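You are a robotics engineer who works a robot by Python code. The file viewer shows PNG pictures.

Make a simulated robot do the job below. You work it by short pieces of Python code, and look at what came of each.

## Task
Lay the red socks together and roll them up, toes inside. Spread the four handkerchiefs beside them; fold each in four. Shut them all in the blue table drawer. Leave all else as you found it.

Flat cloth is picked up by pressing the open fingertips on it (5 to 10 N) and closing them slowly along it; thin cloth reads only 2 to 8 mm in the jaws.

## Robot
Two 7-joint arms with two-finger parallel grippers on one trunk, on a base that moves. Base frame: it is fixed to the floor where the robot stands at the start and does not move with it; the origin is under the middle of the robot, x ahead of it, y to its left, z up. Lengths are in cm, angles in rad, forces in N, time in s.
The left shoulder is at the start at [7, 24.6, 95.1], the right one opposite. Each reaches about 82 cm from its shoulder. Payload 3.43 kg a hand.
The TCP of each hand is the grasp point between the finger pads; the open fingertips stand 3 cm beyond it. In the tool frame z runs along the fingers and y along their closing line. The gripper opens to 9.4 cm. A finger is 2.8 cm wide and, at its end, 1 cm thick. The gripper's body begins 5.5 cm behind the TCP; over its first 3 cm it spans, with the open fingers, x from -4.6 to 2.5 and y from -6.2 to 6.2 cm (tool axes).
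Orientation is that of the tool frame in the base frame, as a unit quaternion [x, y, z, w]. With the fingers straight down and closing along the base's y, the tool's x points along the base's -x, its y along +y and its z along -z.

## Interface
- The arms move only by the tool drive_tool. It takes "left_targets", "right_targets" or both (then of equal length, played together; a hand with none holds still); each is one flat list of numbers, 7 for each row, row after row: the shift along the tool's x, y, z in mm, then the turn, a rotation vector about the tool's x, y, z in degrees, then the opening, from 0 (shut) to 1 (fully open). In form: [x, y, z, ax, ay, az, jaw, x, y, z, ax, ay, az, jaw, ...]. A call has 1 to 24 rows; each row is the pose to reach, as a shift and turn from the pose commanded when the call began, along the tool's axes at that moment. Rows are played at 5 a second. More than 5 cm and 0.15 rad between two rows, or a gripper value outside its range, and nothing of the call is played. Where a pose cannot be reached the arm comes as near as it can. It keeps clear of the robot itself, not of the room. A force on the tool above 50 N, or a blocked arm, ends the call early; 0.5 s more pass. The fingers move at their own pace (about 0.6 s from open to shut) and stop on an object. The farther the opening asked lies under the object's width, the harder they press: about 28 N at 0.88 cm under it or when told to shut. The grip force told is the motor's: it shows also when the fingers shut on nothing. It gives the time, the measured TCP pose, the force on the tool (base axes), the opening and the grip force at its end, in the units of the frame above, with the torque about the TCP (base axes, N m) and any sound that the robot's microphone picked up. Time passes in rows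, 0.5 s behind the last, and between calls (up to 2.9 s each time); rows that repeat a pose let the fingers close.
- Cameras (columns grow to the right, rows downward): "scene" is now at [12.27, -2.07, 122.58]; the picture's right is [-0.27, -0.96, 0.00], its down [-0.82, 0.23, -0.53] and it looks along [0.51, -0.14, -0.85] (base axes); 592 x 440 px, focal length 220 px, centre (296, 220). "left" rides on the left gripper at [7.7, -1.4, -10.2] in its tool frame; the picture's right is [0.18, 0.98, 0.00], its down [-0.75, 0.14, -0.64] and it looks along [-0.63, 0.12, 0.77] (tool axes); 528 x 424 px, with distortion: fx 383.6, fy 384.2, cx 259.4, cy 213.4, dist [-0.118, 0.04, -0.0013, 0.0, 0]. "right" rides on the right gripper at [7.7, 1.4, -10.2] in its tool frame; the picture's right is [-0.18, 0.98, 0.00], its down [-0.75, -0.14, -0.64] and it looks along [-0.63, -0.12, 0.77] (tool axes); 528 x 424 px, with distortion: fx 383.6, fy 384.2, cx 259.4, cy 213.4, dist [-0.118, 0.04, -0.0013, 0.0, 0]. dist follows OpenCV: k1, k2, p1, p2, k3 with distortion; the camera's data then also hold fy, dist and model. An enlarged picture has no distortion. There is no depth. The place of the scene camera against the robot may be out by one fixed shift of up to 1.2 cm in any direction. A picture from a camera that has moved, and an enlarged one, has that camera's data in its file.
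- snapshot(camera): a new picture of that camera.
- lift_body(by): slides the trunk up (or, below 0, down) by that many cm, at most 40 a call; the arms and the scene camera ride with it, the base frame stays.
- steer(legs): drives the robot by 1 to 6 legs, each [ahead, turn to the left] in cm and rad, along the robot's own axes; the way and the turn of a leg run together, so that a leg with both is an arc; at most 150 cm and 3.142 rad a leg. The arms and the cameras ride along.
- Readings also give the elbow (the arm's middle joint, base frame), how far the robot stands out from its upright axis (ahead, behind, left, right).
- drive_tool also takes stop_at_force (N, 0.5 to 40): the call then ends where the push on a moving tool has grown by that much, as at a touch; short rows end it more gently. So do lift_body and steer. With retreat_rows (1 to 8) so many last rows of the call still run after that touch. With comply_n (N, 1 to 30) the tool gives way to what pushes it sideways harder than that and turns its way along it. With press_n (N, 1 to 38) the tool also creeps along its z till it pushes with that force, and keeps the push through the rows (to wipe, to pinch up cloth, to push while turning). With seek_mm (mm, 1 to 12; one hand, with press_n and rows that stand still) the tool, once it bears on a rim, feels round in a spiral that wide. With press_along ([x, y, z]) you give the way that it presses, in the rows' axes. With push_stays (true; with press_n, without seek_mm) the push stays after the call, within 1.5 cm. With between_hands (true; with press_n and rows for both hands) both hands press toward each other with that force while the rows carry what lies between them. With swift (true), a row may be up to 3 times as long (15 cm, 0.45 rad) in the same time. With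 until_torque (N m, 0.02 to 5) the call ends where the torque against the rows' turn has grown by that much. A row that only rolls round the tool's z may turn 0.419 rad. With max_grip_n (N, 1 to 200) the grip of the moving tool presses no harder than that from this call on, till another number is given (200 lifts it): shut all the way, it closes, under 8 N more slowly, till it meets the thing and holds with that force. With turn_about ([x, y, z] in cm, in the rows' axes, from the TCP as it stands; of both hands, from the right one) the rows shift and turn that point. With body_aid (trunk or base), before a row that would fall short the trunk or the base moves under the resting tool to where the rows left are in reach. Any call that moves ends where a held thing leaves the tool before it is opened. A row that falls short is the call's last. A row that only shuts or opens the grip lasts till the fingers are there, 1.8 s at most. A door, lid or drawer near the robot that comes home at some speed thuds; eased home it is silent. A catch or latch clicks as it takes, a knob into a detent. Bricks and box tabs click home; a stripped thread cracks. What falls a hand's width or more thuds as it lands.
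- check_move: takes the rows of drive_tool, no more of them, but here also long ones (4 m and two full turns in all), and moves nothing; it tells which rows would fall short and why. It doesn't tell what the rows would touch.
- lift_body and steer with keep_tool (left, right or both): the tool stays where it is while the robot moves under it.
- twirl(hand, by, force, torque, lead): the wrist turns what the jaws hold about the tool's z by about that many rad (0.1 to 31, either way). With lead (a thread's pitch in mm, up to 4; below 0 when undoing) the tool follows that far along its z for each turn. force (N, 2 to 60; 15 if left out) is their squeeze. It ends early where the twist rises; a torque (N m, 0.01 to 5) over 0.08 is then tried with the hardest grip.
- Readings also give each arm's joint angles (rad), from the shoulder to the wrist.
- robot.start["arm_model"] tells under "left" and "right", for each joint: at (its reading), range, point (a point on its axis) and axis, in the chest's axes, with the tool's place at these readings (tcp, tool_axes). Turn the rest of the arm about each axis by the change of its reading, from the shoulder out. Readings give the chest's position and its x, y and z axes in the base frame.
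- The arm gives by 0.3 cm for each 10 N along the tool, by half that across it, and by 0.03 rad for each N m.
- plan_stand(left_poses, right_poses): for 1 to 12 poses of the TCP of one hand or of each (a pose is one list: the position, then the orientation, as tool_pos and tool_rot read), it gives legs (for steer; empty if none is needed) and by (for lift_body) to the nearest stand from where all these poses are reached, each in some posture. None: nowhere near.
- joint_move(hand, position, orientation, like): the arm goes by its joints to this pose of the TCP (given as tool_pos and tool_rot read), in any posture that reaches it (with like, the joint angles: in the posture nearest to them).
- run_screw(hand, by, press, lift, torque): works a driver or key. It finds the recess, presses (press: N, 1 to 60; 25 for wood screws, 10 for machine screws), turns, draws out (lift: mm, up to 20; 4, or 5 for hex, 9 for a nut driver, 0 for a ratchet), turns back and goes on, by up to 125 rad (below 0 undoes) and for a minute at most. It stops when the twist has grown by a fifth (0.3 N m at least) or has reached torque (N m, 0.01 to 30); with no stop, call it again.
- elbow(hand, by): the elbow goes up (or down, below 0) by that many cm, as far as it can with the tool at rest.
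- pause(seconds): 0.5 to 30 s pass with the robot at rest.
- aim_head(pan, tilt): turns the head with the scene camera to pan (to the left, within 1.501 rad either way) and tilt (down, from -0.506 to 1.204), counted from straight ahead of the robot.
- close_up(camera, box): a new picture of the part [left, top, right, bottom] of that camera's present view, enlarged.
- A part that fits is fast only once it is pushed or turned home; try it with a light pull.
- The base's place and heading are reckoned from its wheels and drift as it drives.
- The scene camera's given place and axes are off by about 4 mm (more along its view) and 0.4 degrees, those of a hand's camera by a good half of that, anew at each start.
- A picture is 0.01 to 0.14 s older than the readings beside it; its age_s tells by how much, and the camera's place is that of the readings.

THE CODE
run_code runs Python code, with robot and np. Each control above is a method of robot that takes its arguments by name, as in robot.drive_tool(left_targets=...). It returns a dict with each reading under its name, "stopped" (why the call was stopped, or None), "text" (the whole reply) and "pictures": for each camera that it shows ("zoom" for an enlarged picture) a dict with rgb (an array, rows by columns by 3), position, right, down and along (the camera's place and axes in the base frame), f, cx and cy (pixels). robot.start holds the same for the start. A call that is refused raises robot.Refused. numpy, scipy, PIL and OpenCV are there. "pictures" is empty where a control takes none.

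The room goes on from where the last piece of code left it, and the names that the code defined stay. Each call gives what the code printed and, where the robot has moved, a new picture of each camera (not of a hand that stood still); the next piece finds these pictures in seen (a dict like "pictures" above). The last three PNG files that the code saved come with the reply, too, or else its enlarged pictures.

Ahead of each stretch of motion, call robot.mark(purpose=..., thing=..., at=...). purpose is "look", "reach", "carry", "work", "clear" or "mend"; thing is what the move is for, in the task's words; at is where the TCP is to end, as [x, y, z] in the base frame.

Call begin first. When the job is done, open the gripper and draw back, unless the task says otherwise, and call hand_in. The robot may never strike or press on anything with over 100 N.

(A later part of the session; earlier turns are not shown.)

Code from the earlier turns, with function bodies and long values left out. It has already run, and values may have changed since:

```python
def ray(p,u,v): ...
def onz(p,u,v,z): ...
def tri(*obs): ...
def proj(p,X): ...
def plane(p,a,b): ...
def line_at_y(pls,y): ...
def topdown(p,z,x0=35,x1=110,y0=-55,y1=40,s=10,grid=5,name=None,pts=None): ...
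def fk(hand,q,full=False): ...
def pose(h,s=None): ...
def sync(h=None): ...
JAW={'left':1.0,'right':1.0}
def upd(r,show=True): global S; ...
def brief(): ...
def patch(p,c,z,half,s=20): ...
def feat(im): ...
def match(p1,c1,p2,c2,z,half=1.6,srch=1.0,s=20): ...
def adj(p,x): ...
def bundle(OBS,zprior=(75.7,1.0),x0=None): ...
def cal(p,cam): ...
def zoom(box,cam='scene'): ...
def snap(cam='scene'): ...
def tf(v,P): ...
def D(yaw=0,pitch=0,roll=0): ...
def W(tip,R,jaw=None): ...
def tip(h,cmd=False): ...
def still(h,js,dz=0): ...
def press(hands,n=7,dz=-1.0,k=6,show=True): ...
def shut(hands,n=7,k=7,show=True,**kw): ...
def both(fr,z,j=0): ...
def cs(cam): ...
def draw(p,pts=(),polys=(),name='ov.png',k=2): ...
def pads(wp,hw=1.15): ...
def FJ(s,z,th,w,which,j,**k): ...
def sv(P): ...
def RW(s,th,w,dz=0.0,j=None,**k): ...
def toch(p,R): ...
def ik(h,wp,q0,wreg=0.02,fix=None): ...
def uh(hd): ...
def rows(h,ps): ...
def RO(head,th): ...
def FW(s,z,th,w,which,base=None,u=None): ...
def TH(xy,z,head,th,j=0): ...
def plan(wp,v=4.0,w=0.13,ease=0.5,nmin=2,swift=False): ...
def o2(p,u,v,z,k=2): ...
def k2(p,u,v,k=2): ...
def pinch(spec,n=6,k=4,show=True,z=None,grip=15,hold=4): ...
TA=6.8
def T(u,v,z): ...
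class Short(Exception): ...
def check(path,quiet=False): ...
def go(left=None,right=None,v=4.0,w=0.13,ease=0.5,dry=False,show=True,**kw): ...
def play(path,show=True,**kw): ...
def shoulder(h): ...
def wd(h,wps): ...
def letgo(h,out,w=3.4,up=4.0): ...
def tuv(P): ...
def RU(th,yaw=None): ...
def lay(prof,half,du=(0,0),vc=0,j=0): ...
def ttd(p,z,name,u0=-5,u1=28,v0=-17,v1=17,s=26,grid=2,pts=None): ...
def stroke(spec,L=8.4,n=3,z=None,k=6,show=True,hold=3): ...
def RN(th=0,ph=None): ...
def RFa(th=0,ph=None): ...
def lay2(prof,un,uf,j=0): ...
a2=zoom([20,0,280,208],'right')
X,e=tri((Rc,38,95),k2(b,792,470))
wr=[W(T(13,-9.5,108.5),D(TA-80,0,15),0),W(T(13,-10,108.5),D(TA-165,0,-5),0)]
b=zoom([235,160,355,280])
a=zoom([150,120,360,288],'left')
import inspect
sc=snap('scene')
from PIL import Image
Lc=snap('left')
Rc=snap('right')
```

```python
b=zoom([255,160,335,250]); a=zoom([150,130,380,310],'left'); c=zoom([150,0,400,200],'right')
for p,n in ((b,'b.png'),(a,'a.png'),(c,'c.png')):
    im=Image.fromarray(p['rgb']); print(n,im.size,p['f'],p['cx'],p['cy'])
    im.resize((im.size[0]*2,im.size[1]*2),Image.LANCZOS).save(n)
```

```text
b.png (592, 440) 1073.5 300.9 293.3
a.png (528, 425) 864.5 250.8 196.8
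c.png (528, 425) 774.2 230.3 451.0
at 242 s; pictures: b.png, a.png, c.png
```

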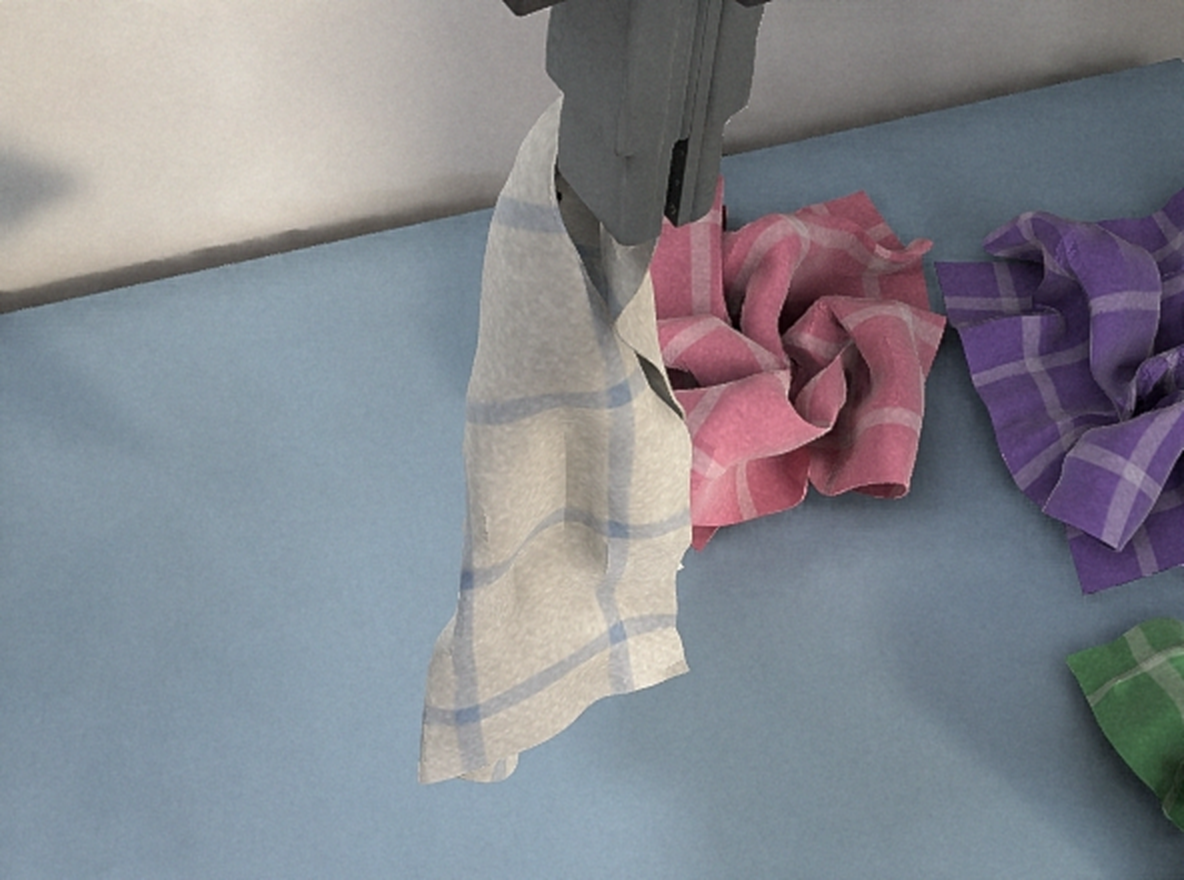

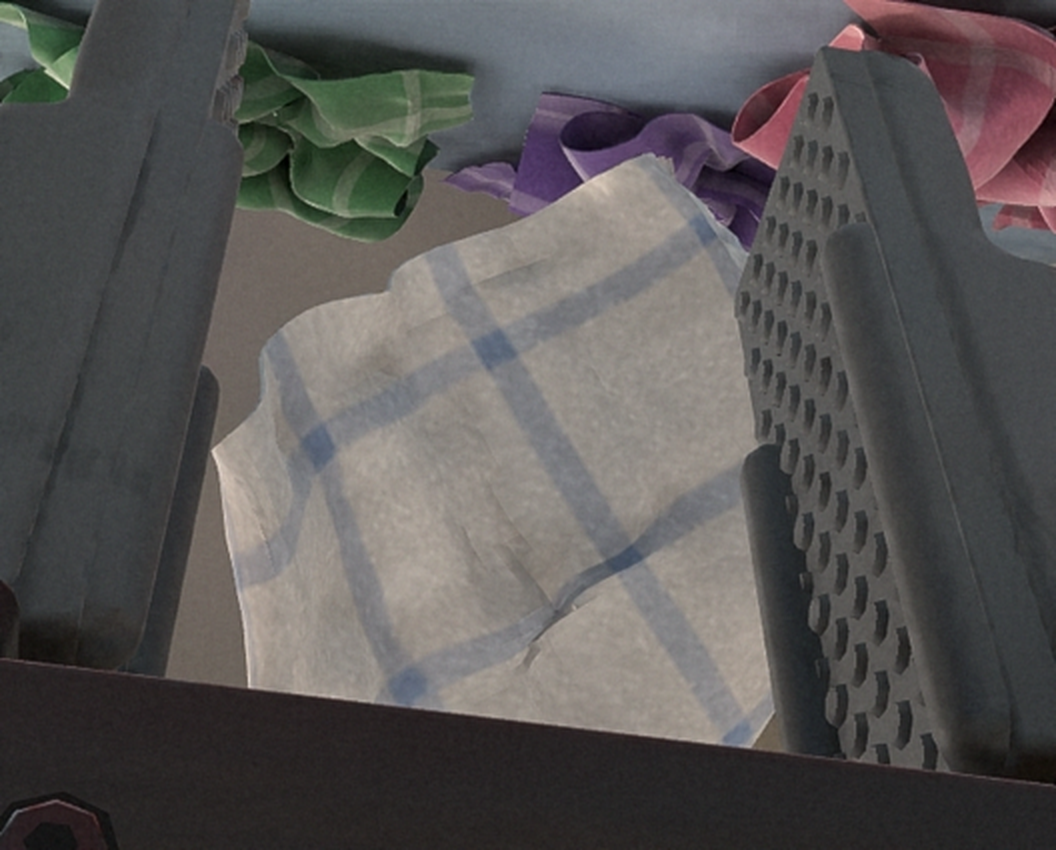

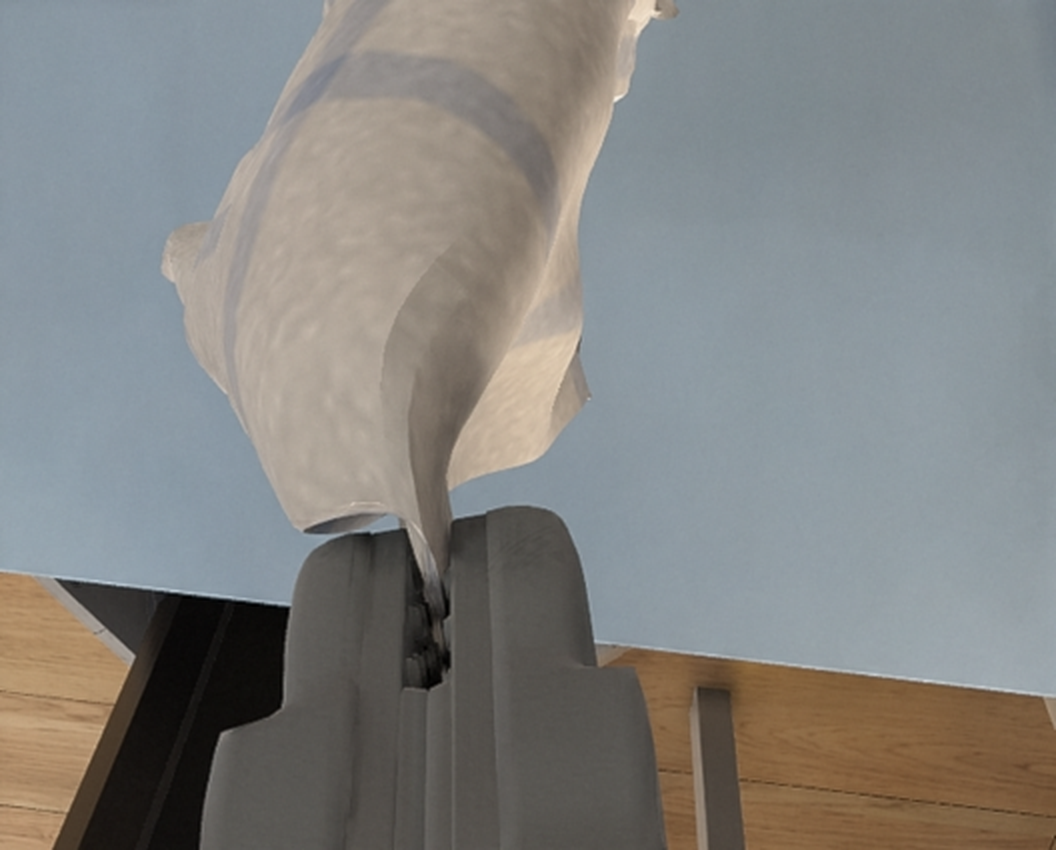

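```python
pairs={'corner':((688,670),(215,450)),'x11':((617,633),(320,448)),'x12':((467,715),(495,350)),'x21':((617,528),(405,688)),'x22':((470,580),(625,560)),'e1':((618,693),(272,338)),'e2':((475,770),(440,252))}
PT={}
for k,(pb,pa) in pairs.items():
    r=tri(k2(b,*pb),k2(a,*pa))
    print(k,r)
    PT[k]=r[0] if isinstance(r,tuple) else r
for k,P in PT.items(): print(k,np.round(tuv(P),1),np.round(P[2],1))
```

```text
corner (array([ 65.18, -11.75,  90.33]), [0.72, 0.72])
x11 (array([ 67.02, -10.02,  90.01]), [0.6, 0.6])
x12 (array([68.  , -5.28, 87.41]), [0.77, 0.77])
x21 (array([ 68.79, -10.09,  94.23]), [0.16, 0.16])
x22 (array([70.9 , -5.75, 90.67]), [0.99, 0.99])
e1 (array([65.89, -9.88, 88.05]), [0.8, 0.8])
e2 (array([66.83, -5.34, 85.86]), [0.68, 0.68])
corner [  9.9 -11.   90.3] 90.3
x11 [12.  -9.5 90. ] 90.0
x12 [13.5 -4.9 87.4] 87.4
x21 [13.7 -9.8 94.2] 94.2
x22 [16.3 -5.7 90.7] 90.7
e1 [10.9 -9.2 88. ] 88.0
e2 [12.3 -4.8 85.9] 85.9
at 242 s; pictures: none, as the robot has not moved
```

```python
import cv2
def ray(p,u,v):
    d=np.array(p['along'])+np.array(p['right'])*(u-p['cx'])/p['f']+np.array(p['down'])*(v-p['cy'])/p['f']
    return np.array(p['position']),d/np.linalg.norm(d)
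def epi(src,pts,dst,name,t0=12,t1=50,k=2):
    im=np.array(Image.fromarray(dst['rgb']).resize((dst['rgb'].shape[1]*k,dst['rgb'].shape[0]*k),Image.LANCZOS)).copy()
    cols=[(255,0,0),(0,200,0),(0,0,255),(255,0,255),(0,200,200),(200,200,0),(255,128,0),(0,0,0)]
    for i,q in enumerate(pts):
        _,u,v=k2(src,*q)
        o,d=ray(src,u,v)
        prev=None
        for t in np.arange(t0,t1,1.0):
            P=o+d*t
            uv=proj(dst,P)
            x,y=int((uv[0]+0.5)*k-0.5),int((uv[1]+0.5)*k-0.5)
            if prev is not None: cv2.line(im,prev,(x,y),cols[i%8],1,cv2.LINE_AA)
            if int(t)%4==0: cv2.putText(im,'%d'%round(P[2]),(x,y),cv2.FONT_HERSHEY_SIMPLEX,0.4,cols[i%8],1,cv2.LINE_AA)
            prev=(x,y)
    Image.fromarray(im).save(name)
print(k2(a,215,450)[1:], a['position'],b['position'])
epi(a,[(215,450),(320,448),(495,350),(710,232),(405,688),(625,560),(650,157)],b,'e1.png',t0=20,t1=45)
epi(b,[(688,670),(617,633),(467,715),(617,528),(470,580),(420,783),(682,567)],a,'e2.png',t0=35,t1=70)
```

```text
(107.25, 224.75) [61.53 24.9  91.49] [ 37.08  -4.43 144.01]
at 242 s; pictures: e1.png, e2.png
```

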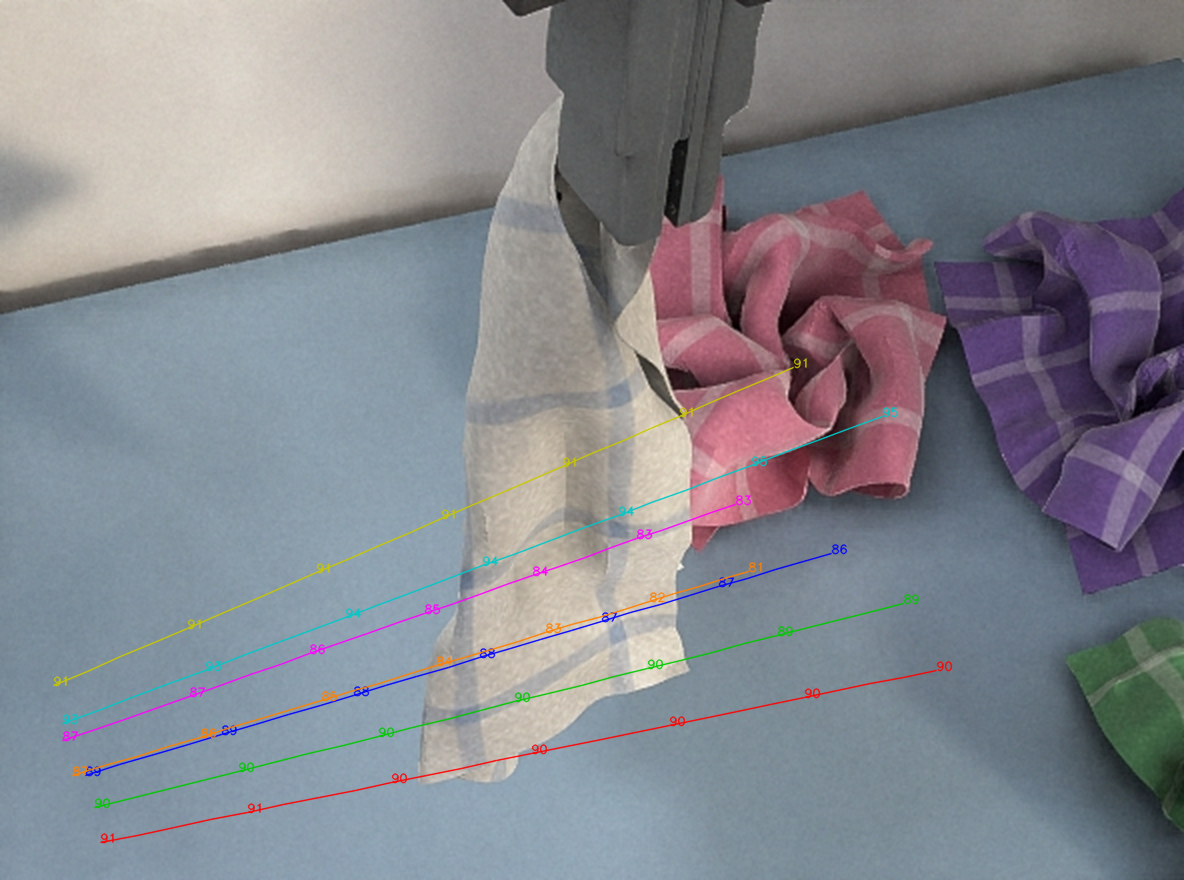

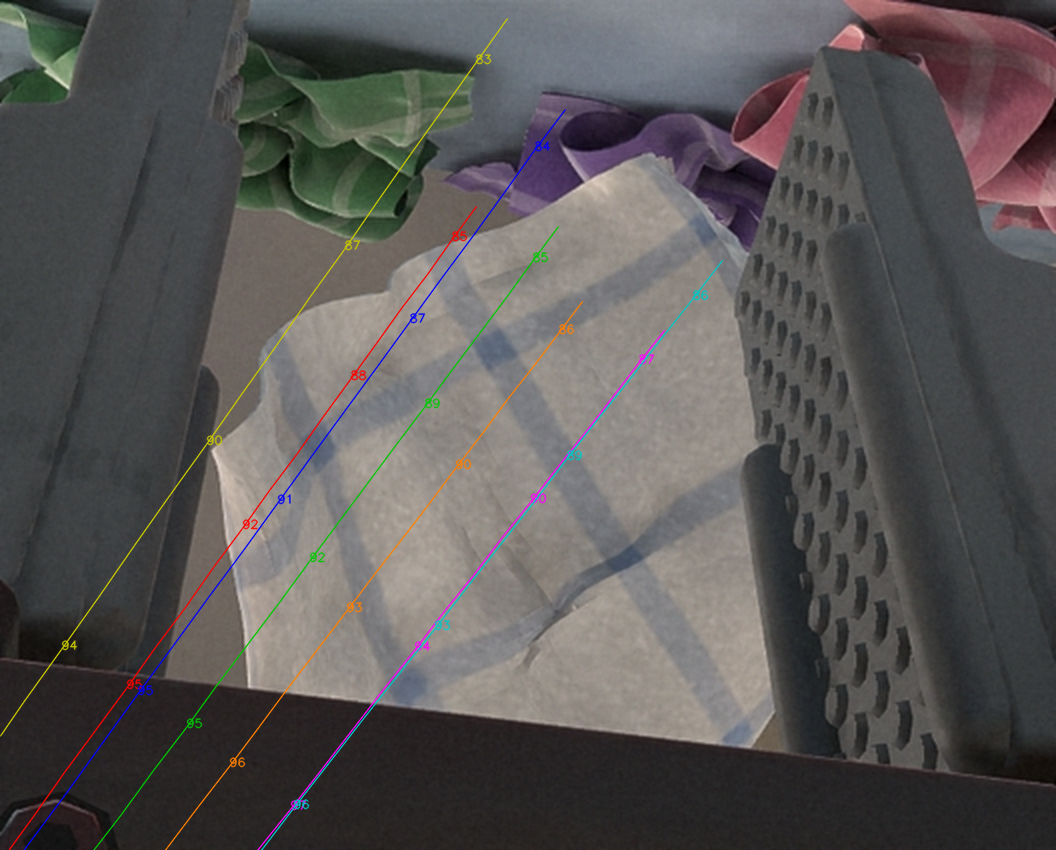

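```python
for k,o in {'fold':((b,420,783),(a,215,450)),'cornerA':((b,688,670),(c,590,398)),'cornerB':((b,682,567),(c,678,12)),'x':((b,617,633),(c,535,460))}.items():
    P,res=tri(*[k2(*x) for x in o]); print(k,P,res,np.round(tuv(P),1))
epi(b,[(688,670),(617,633),(467,715),(617,528),(470,580),(420,783),(682,567),(690,430)],c,'e2.png',t0=40,t1=75)
print(tip('right'))
```

```text
fold [63.81 -3.77 90.29] [0.08, 0.08] [ 9.5 -2.9 90.3]
cornerA [ 64.59 -11.78  92.93] [0.38, 0.38] [  9.4 -11.   92.9]
cornerB [ 70.3  -12.33  88.87] [0.1, 0.1] [ 15.  -12.2  88.9]
x [ 64.48 -10.34  95.72] [0.93, 0.93] [ 9.4 -9.5 95.7]
[ 68.2  -10.37 108.12]
at 242 s; pictures: e2.png
```

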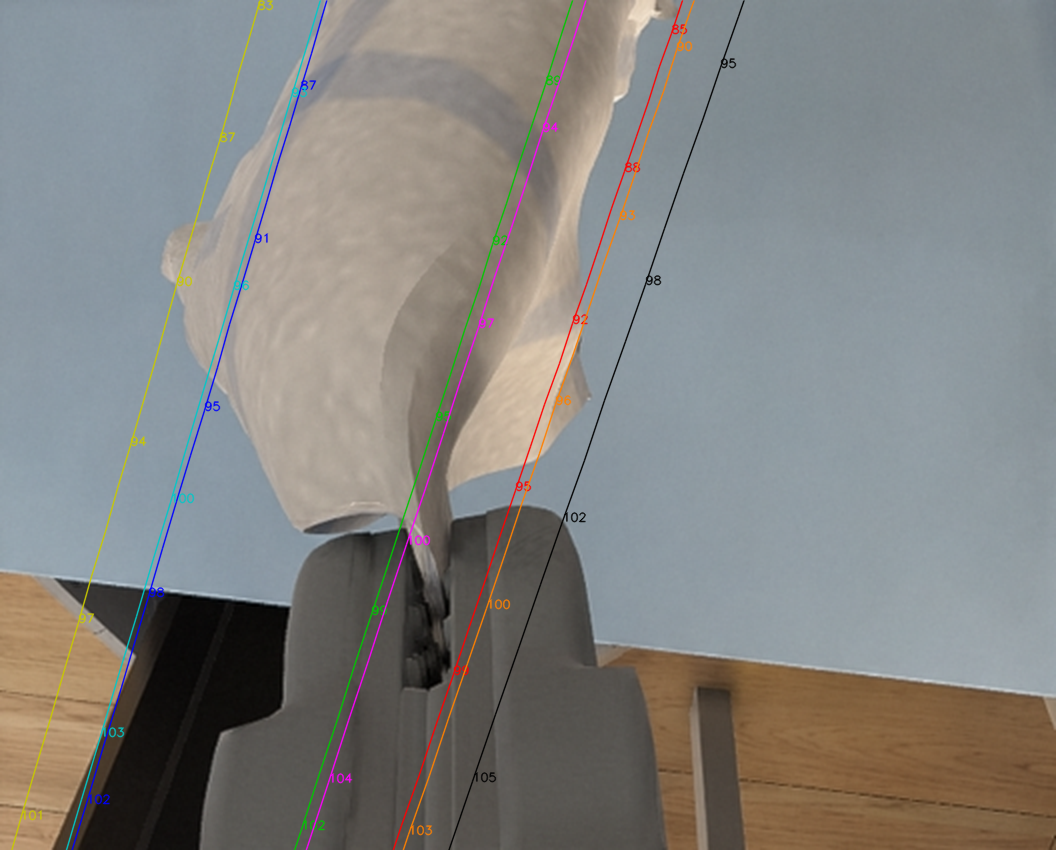

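```python
def hd(deg):
    a_=np.radians(deg+TA); return np.array([np.cos(a_),np.sin(a_),0])
g=hd(-32)
A_=T(19.9,-2.4,92.5)
Lw=[W(A_-g*11+np.array([0,0,-1]),D(TA-60,65),4.5/9.4),W(A_-g*6.5+np.array([0,0,0.5]),D(TA-32,85),4.5/9.4)]
Rw=[W(T(16,-8,108.5),D(TA-226,0,0),0),W(T(19,-6,108.5),D(TA-287,0,0),0)]
print(JAW)
r=go(left=Lw,right=Rw,v=4,w=0.15,dry=True)
print({k:(v if k!='path' else None) for k,v in r.items() if k in('ok','text')})
print(wd('left',Lw),wd('right',Rw))
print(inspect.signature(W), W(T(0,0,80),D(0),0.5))
```

```text
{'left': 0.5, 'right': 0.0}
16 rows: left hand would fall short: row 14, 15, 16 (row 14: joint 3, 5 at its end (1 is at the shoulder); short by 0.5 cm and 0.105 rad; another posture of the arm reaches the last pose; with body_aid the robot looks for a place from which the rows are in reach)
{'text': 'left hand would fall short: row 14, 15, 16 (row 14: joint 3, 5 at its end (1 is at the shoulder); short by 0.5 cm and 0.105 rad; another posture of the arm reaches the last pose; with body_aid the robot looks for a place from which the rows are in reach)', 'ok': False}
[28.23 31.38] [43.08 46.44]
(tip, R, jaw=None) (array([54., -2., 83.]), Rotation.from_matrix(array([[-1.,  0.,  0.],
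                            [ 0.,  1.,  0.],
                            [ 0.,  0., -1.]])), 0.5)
at 242 s; pictures: scene
```

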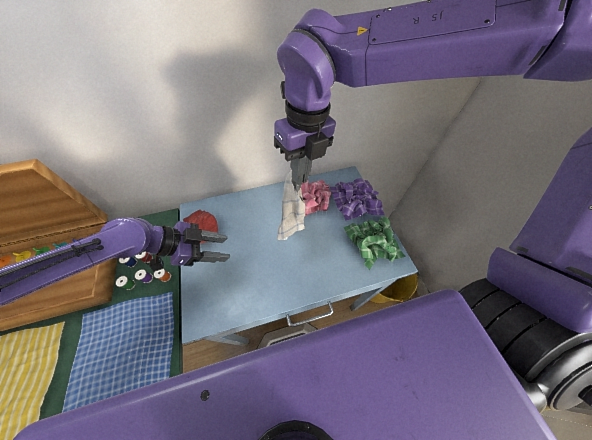

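```python
am=robot.start['arm_model']['left']
print([np.round(j['range'],2).tolist() for j in am['joints']] if 'joints' in am else am.keys())
for hdg,pit in ((-45,85),(-45,75),(-32,72),(-55,85),(-45,65)):
    g=hd(hdg)
    Rr=D(TA+hdg,pit); zt=Rr.apply([0,0,1])
    A_=T(20.5,-2.6,92.5)
    Lw=[W(A_-g*11+np.array([0,0,0]),D(TA-70,60),4.5/9.4),W(A_-zt*6,Rr,4.5/9.4),W(A_+zt*2,Rr,4.5/9.4)]
    print(hdg,pit,end=' ')
    r=go(left=Lw,v=4,w=0.15,dry=True)
    q=None
    try:
        print(np.round(ik('left',Lw[-1],None),2))
    except Exception as e: print('ik',e)
```

```text
dict_keys(['at', 'range', 'point', 'axis', 'slides', 'tcp', 'tool_axes'])
-45 85 11 rows: every row is in reach
ik Initial guess is outside of provided bounds
-45 75 10 rows: every row is in reach
ik Initial guess is outside of provided bounds
-32 72 11 rows: every row is in reach
ik Initial guess is outside of provided bounds
-55 85 10 rows: every row is in reach
ik Initial guess is outside of provided bounds
-45 65 9 rows: every row is in reach
ik Initial guess is outside of provided bounds
at 242 s; pictures: scene
```

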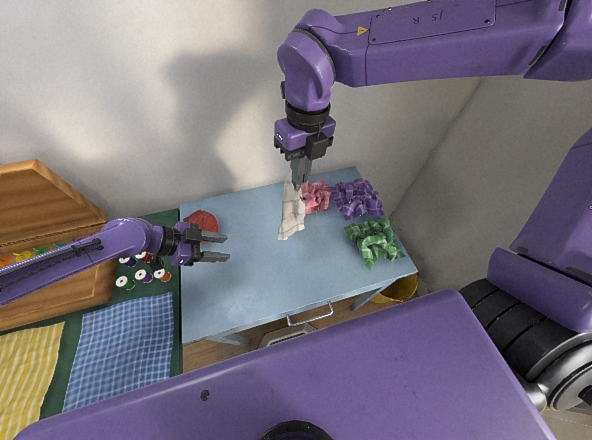

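```python
g=hd(-45); Rr=D(TA-45,85); zt=Rr.apply([0,0,1])
A_=T(20.8,-2.75,92.5)
Lw=[W(T(13.5,8,90.5),D(TA-68,65),4.5/9.4),W(A_-zt*7.0,Rr,4.5/9.4)]
Rw=[W(T(16,-8,108.5),D(TA-232,0,0),0),W(T(19,-6,108.5),D(TA-300,0,0),0)]
robot.mark(purpose='mend',thing='white handkerchief',at=list(map(float,Lw[-1][0])))
go(left=Lw,right=Rw,v=4,w=0.15)
b=zoom([235,145,315,235]); a=zoom([130,20,400,240],'left')
for p,n in ((b,'b.png'),(a,'a.png')):
    im=Image.fromarray(p['rgb']); im.resize((im.size[0]*2,im.size[1]*2),Image.LANCZOS).save(n)
```

```text
t 246.6 stopped: None
  left pos [67.31  3.96 92.97] z [ 0.78 -0.62 -0.09] y [ 0.62  0.79 -0.  ] F [-1.9 -2.7 -2.6] w 4.66 gf 0.0 q [ 1.16  0.94  1.19  2.24 -1.17  0.85 -1.35]
  right pos [ 73.68  -5.67 111.15] z [-0. -0. -1.] y [-0.92  0.39  0.  ] F [-0.1  0.7 -0.6] w 0.22 gf 14.0 q [2.55 0.24 0.74 1.66 2.13 1.45 2.48]
at 248 s; pictures: scene, right, left, b.png, a.png
```

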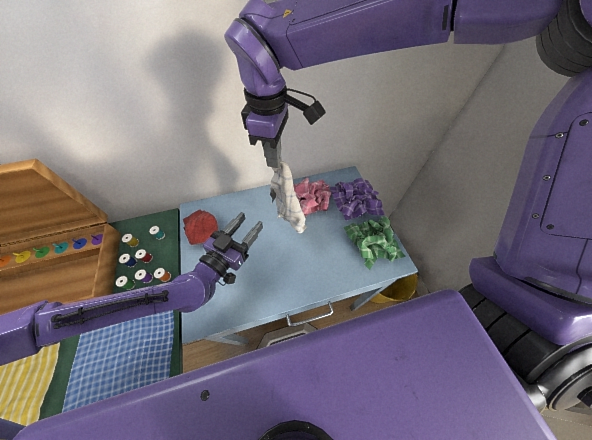

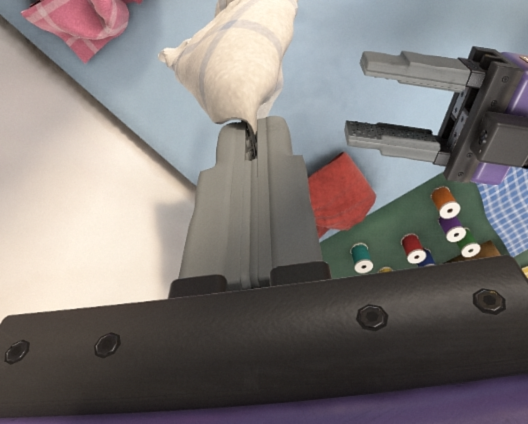

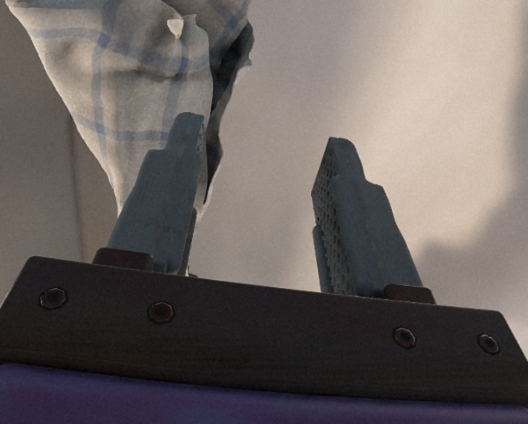

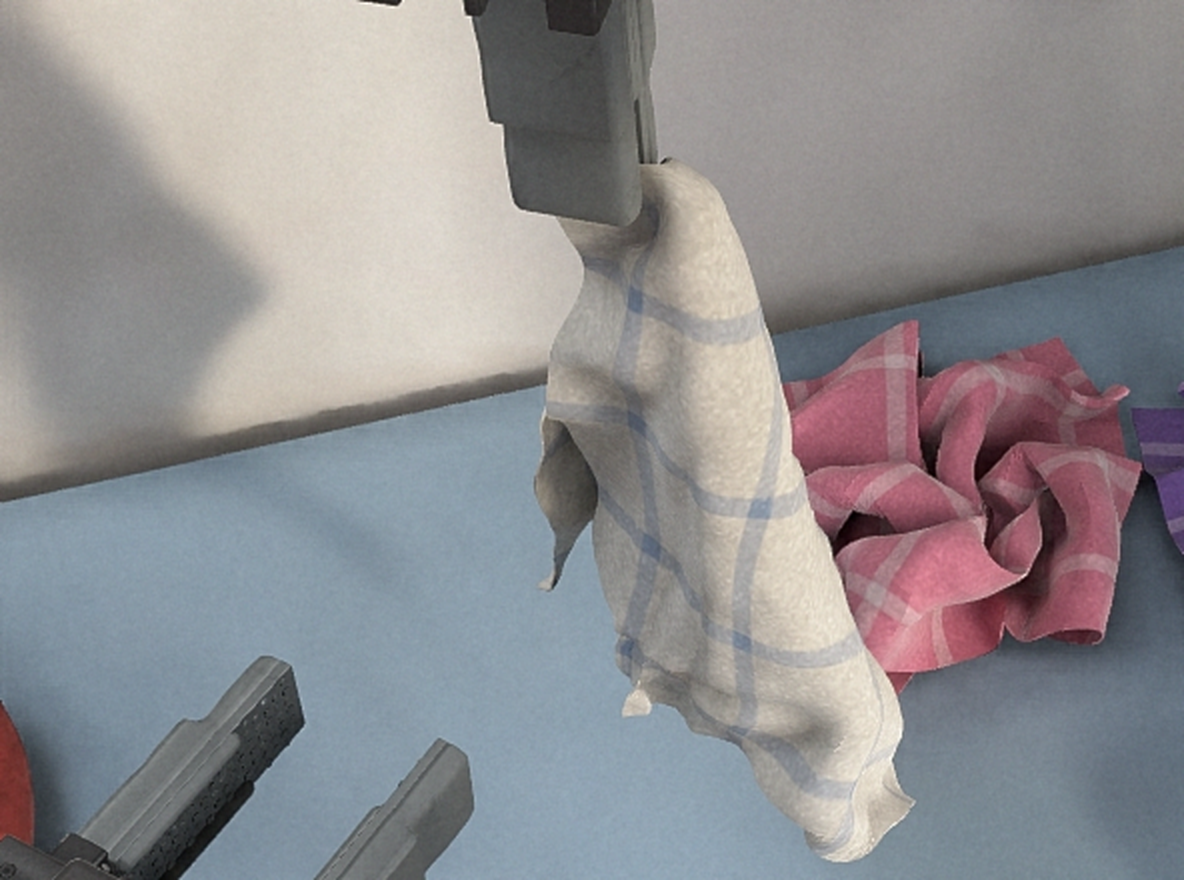

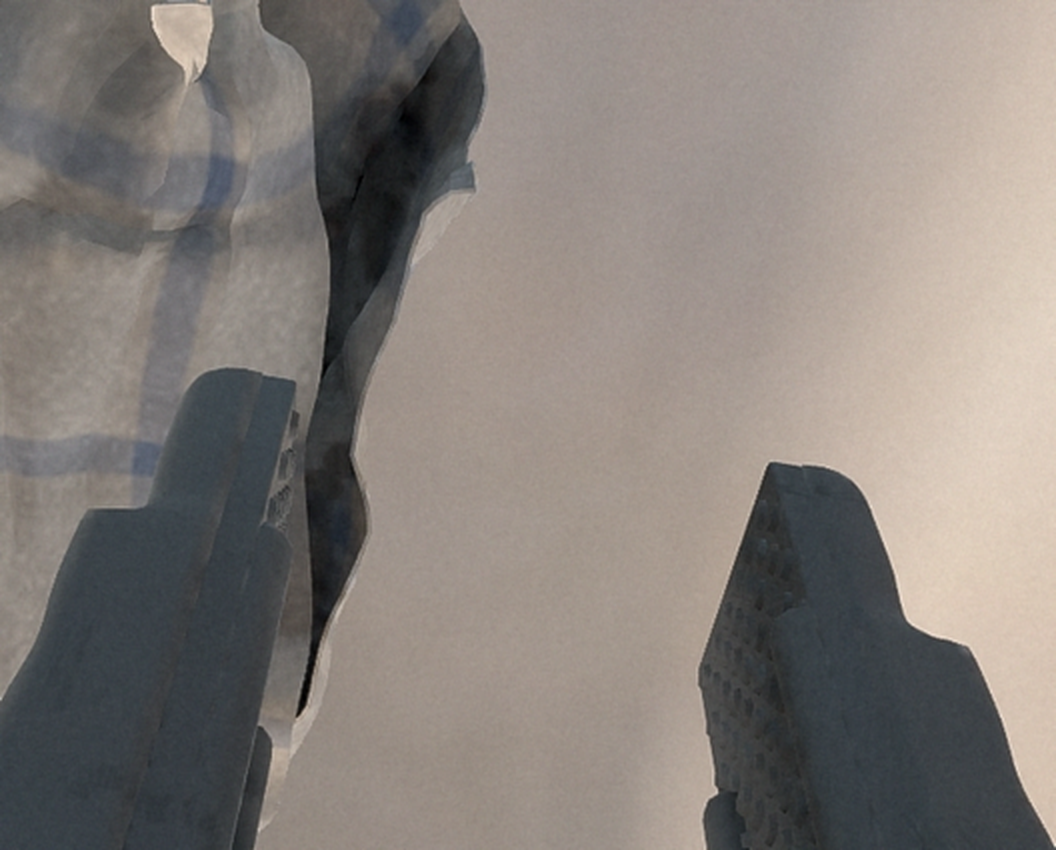

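```python
for k,o in {'A':((b,547,588),(a,473,178)),'B':((b,636,712),(a,182,8)),'edge':((b,535,485),(a,368,525))}.items():
    P,res=tri(*[k2(*x) for x in o]); print(k,P,res,np.round(tuv(P),1)); PT[k]=P
epi(a,[(473,178),(422,215),(355,460),(368,525),(485,70),(455,10),(325,250),(300,715)],b,'e1.png',t0=12,t1=35)
a2=zoom([170,0,330,130],'left')
im=Image.fromarray(a2['rgb']); im=Image.fromarray(np.clip((a2['rgb']/255.)**0.7*255,0,255).astype(np.uint8)); im.resize((im.size[0]*2,im.size[1]*2),Image.LANCZOS).save('a2.png')
```

```text
A [75.06 -3.06 90.99] [0.07, 0.07] [20.8 -3.5 91. ]
B [71.34 -5.16 89.32] [0.1, 0.1] [16.8 -5.2 89.3]
edge [74.48 -3.37 96.56] [0.09, 0.09] [20.2 -3.8 96.6]
at 248 s; pictures: e1.png, a2.png
```

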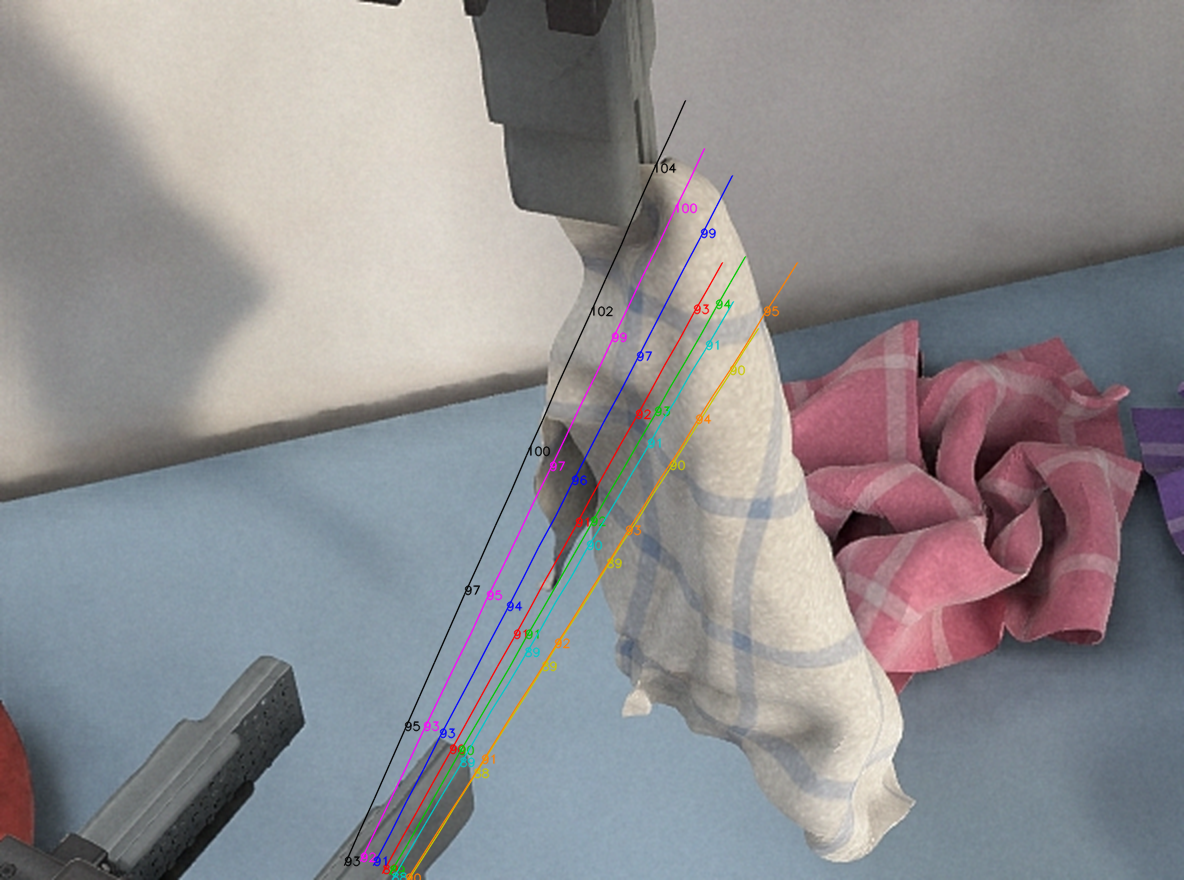

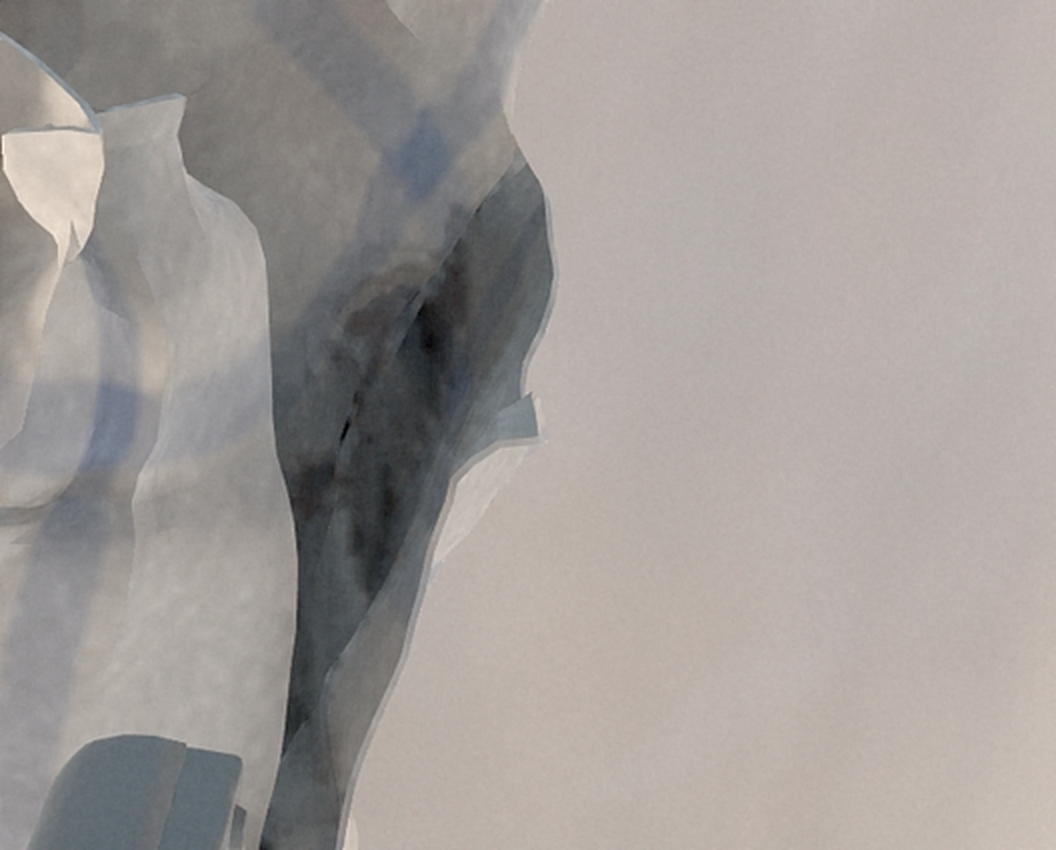

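```python
n_=hd(45); g=hd(-45)
def near_on_poly(src,q,dst,poly):
    best=None
    poly=np.array(poly,float)
    for i in range(len(poly)-1):
        for s in np.linspace(0,1,21):
            pt=poly[i]*(1-s)+poly[i+1]*s
            P,res=tri(k2(src,*q),k2(dst,*pt))
            if best is None or res[0]<best[1]: best=(P,res[0],pt)
    return best
Aedge=[(547,588),(554,560),(552,530),(535,485),(545,420)]
Bedge=[(560,420),(590,460),(598,490),(594,530),(602,580),(618,630),(617,665)]
for q in [(422,215),(400,290),(355,460)]:
    P,r_,pt=near_on_poly(a,q,b,Aedge); d=P-PT['A']; print('A',q,pt.round(),round(r_,2),'along %.1f lat %.1f z %.1f'%(d@g,d@n_,P[2]))
for q in [(310,90),(318,190),(328,260),(322,380),(305,460)]:
    P,r_,pt=near_on_poly(a,q,b,Bedge); d=P-PT['A']; print('B',q,pt.round(),round(r_,2),'along %.1f lat %.1f z %.1f'%(d@g,d@n_,P[2]))
d=tip('left')-PT['A']; print(d@g,d@n_,d[2])
```

```text
A (422, 215) [547. 588.] 0.1 along -0.4 lat -0.5 z 91.6
A (400, 290) [549. 581.] 0.0 along -0.6 lat -0.7 z 92.6
A (355, 460) [550. 526.] 0.0 along -0.5 lat -1.0 z 95.3
B (310, 90) [616. 625.] 0.0 along 0.2 lat -2.3 z 90.3
B (318, 190) [607. 595.] 0.01 along 0.3 lat -2.1 z 91.7
B (328, 260) [600. 568.] 0.01 along 0.4 lat -1.8 z 92.7
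B (322, 380) [595. 522.] 0.01 along 0.6 lat -1.7 z 94.6
B (305, 460) [598. 488.] 0.0 along 0.8 lat -1.8 z 96.1
-7.440639174844412 0.724461251988754 1.695417520354681
at 248 s; pictures: none, as the robot has not moved
```

```python
Rr=D(TA-45,87); zt=Rr.apply([0,0,1])
G=PT['A']+g*1.7+n_*0.25+np.array([0,0,1.1])
Lw=[W(G-zt*4.5,Rr,3.0/9.4),W(G,Rr,3.0/9.4)]
robot.mark(purpose='mend',thing='white handkerchief',at=list(map(float,Lw[-1][0])))
go(left=Lw,v=[2.5,1.5],w=0.15)
r=robot.drive_tool(left_targets=[0,0,0,0,0,0,0]*5,max_grip_n=15); upd(r,True); JAW['left']=0.0
b=zoom([235,145,315,235]); a=zoom([130,20,400,240],'left')
for p,n in ((b,'b.png'),(a,'a.png')):
    im=Image.fromarray(p['rgb']); im.resize((im.size[0]*2,im.size[1]*2),Image.LANCZOS).save(n)
```

```text
t 249.3 stopped: None
  left pos [74.3  -2.01 91.84] z [ 0.78 -0.62 -0.06] y [ 0.62  0.79 -0.  ] F [-2.3 -3.  -2.9] w 3.03 gf 0.0 q [ 1.18  0.64  1.25  1.94 -1.11  0.85 -1.28]
  right pos [ 73.7   -5.65 111.12] z [-0. -0. -1.] y [-0.92  0.39  0.  ] F [ 0.2  1.2 -0.5] w 0.22 gf 14.3 q [2.55 0.24 0.74 1.66 2.13 1.45 2.48]
t 252.0 stopped: None
  left pos [74.3  -1.99 91.83] z [ 0.78 -0.62 -0.06] y [ 0.62  0.79 -0.01] F [-2.  -3.5 -2.7] w 0.18 gf 14.0 q [ 1.18  0.64  1.24  1.94 -1.11  0.85 -1.28]
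  right pos [ 73.71  -5.66 111.12] z [-0. -0. -1.] y [-0.92  0.39  0.  ] F [ 0.1  0.9 -0.4] w 0.22 gf 14.9 q [2.55 0.24 0.74 1.66 2.13 1.45 2.48]
at 252 s; pictures: scene, left, b.png, a.png
```

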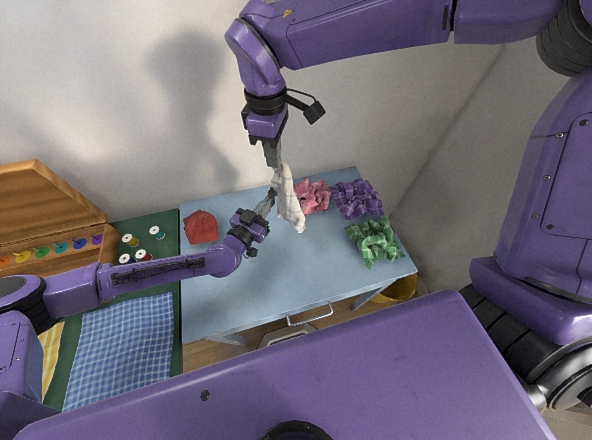

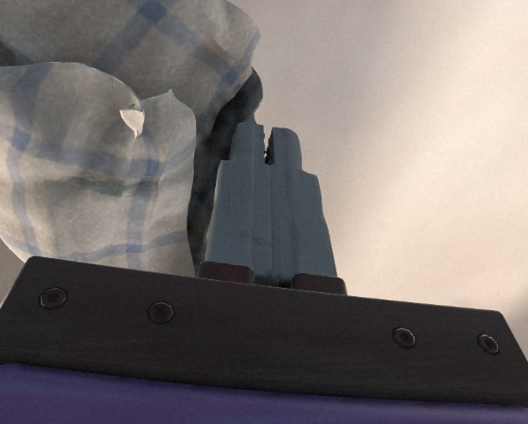

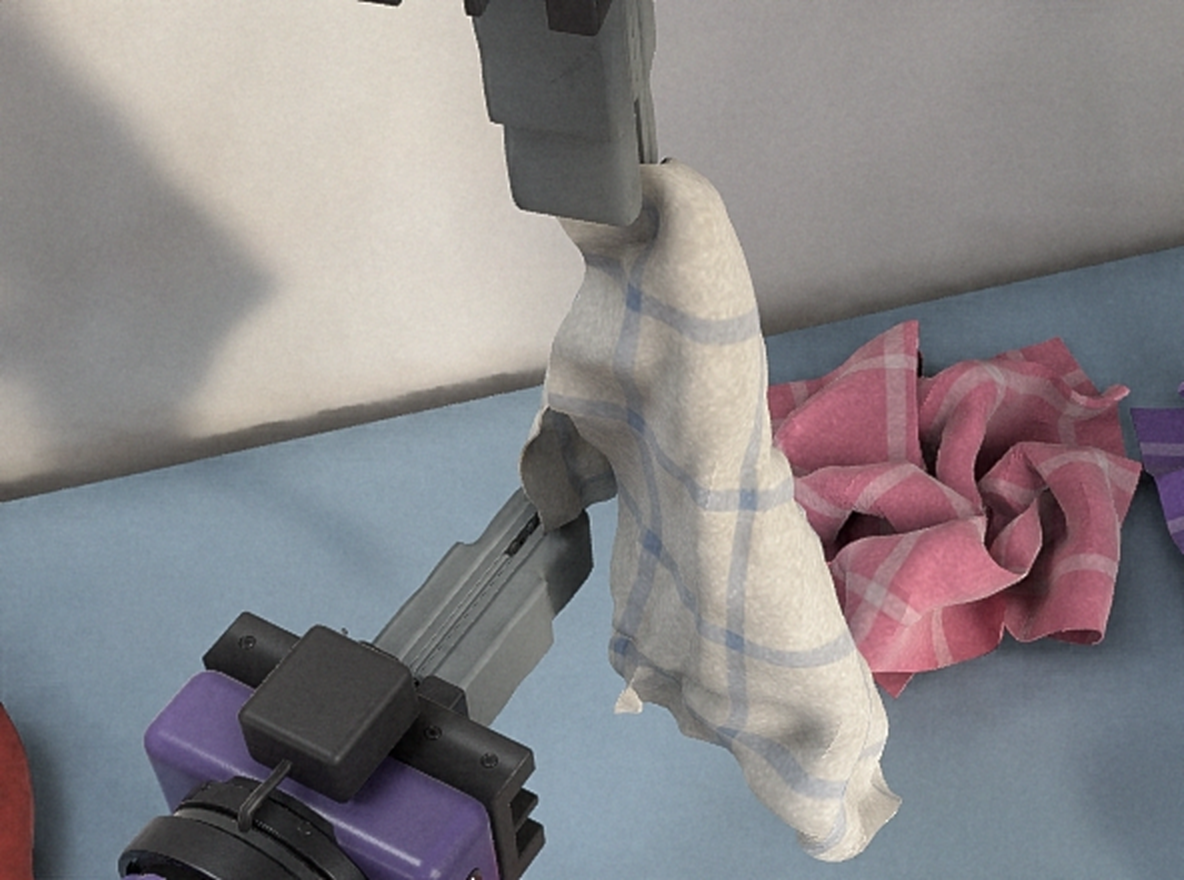

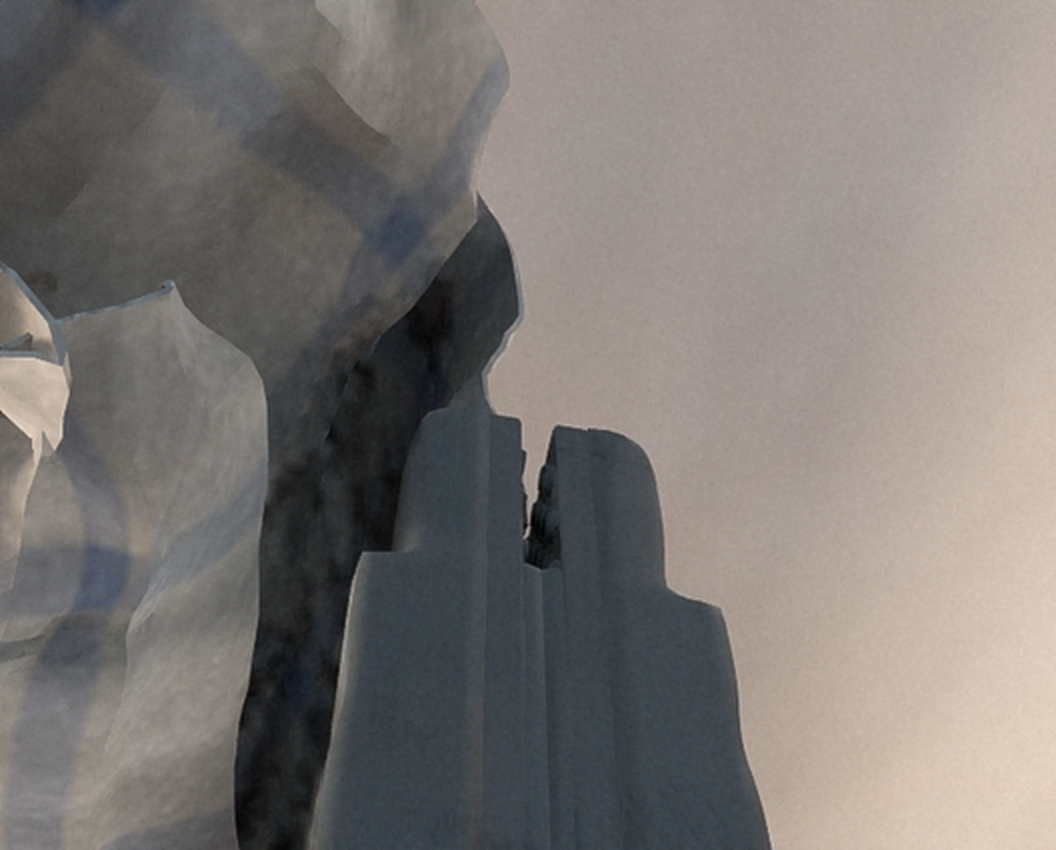

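```python
b2=zoom([262,186,286,206]); a2=zoom([225,95,310,185],'left'); c2=zoom([200,0,400,170],'right')
for p,n in ((b2,'b.png'),(a2,'a.png'),(c2,'c.png')):
    im=Image.fromarray(np.clip((p['rgb']/255.)**0.7*255,0,255).astype(np.uint8)); im.resize((im.size[0]*2,im.size[1]*2),Image.LANCZOS).save(n)
```

```text
at 252 s; pictures: b.png, a.png, c.png
```

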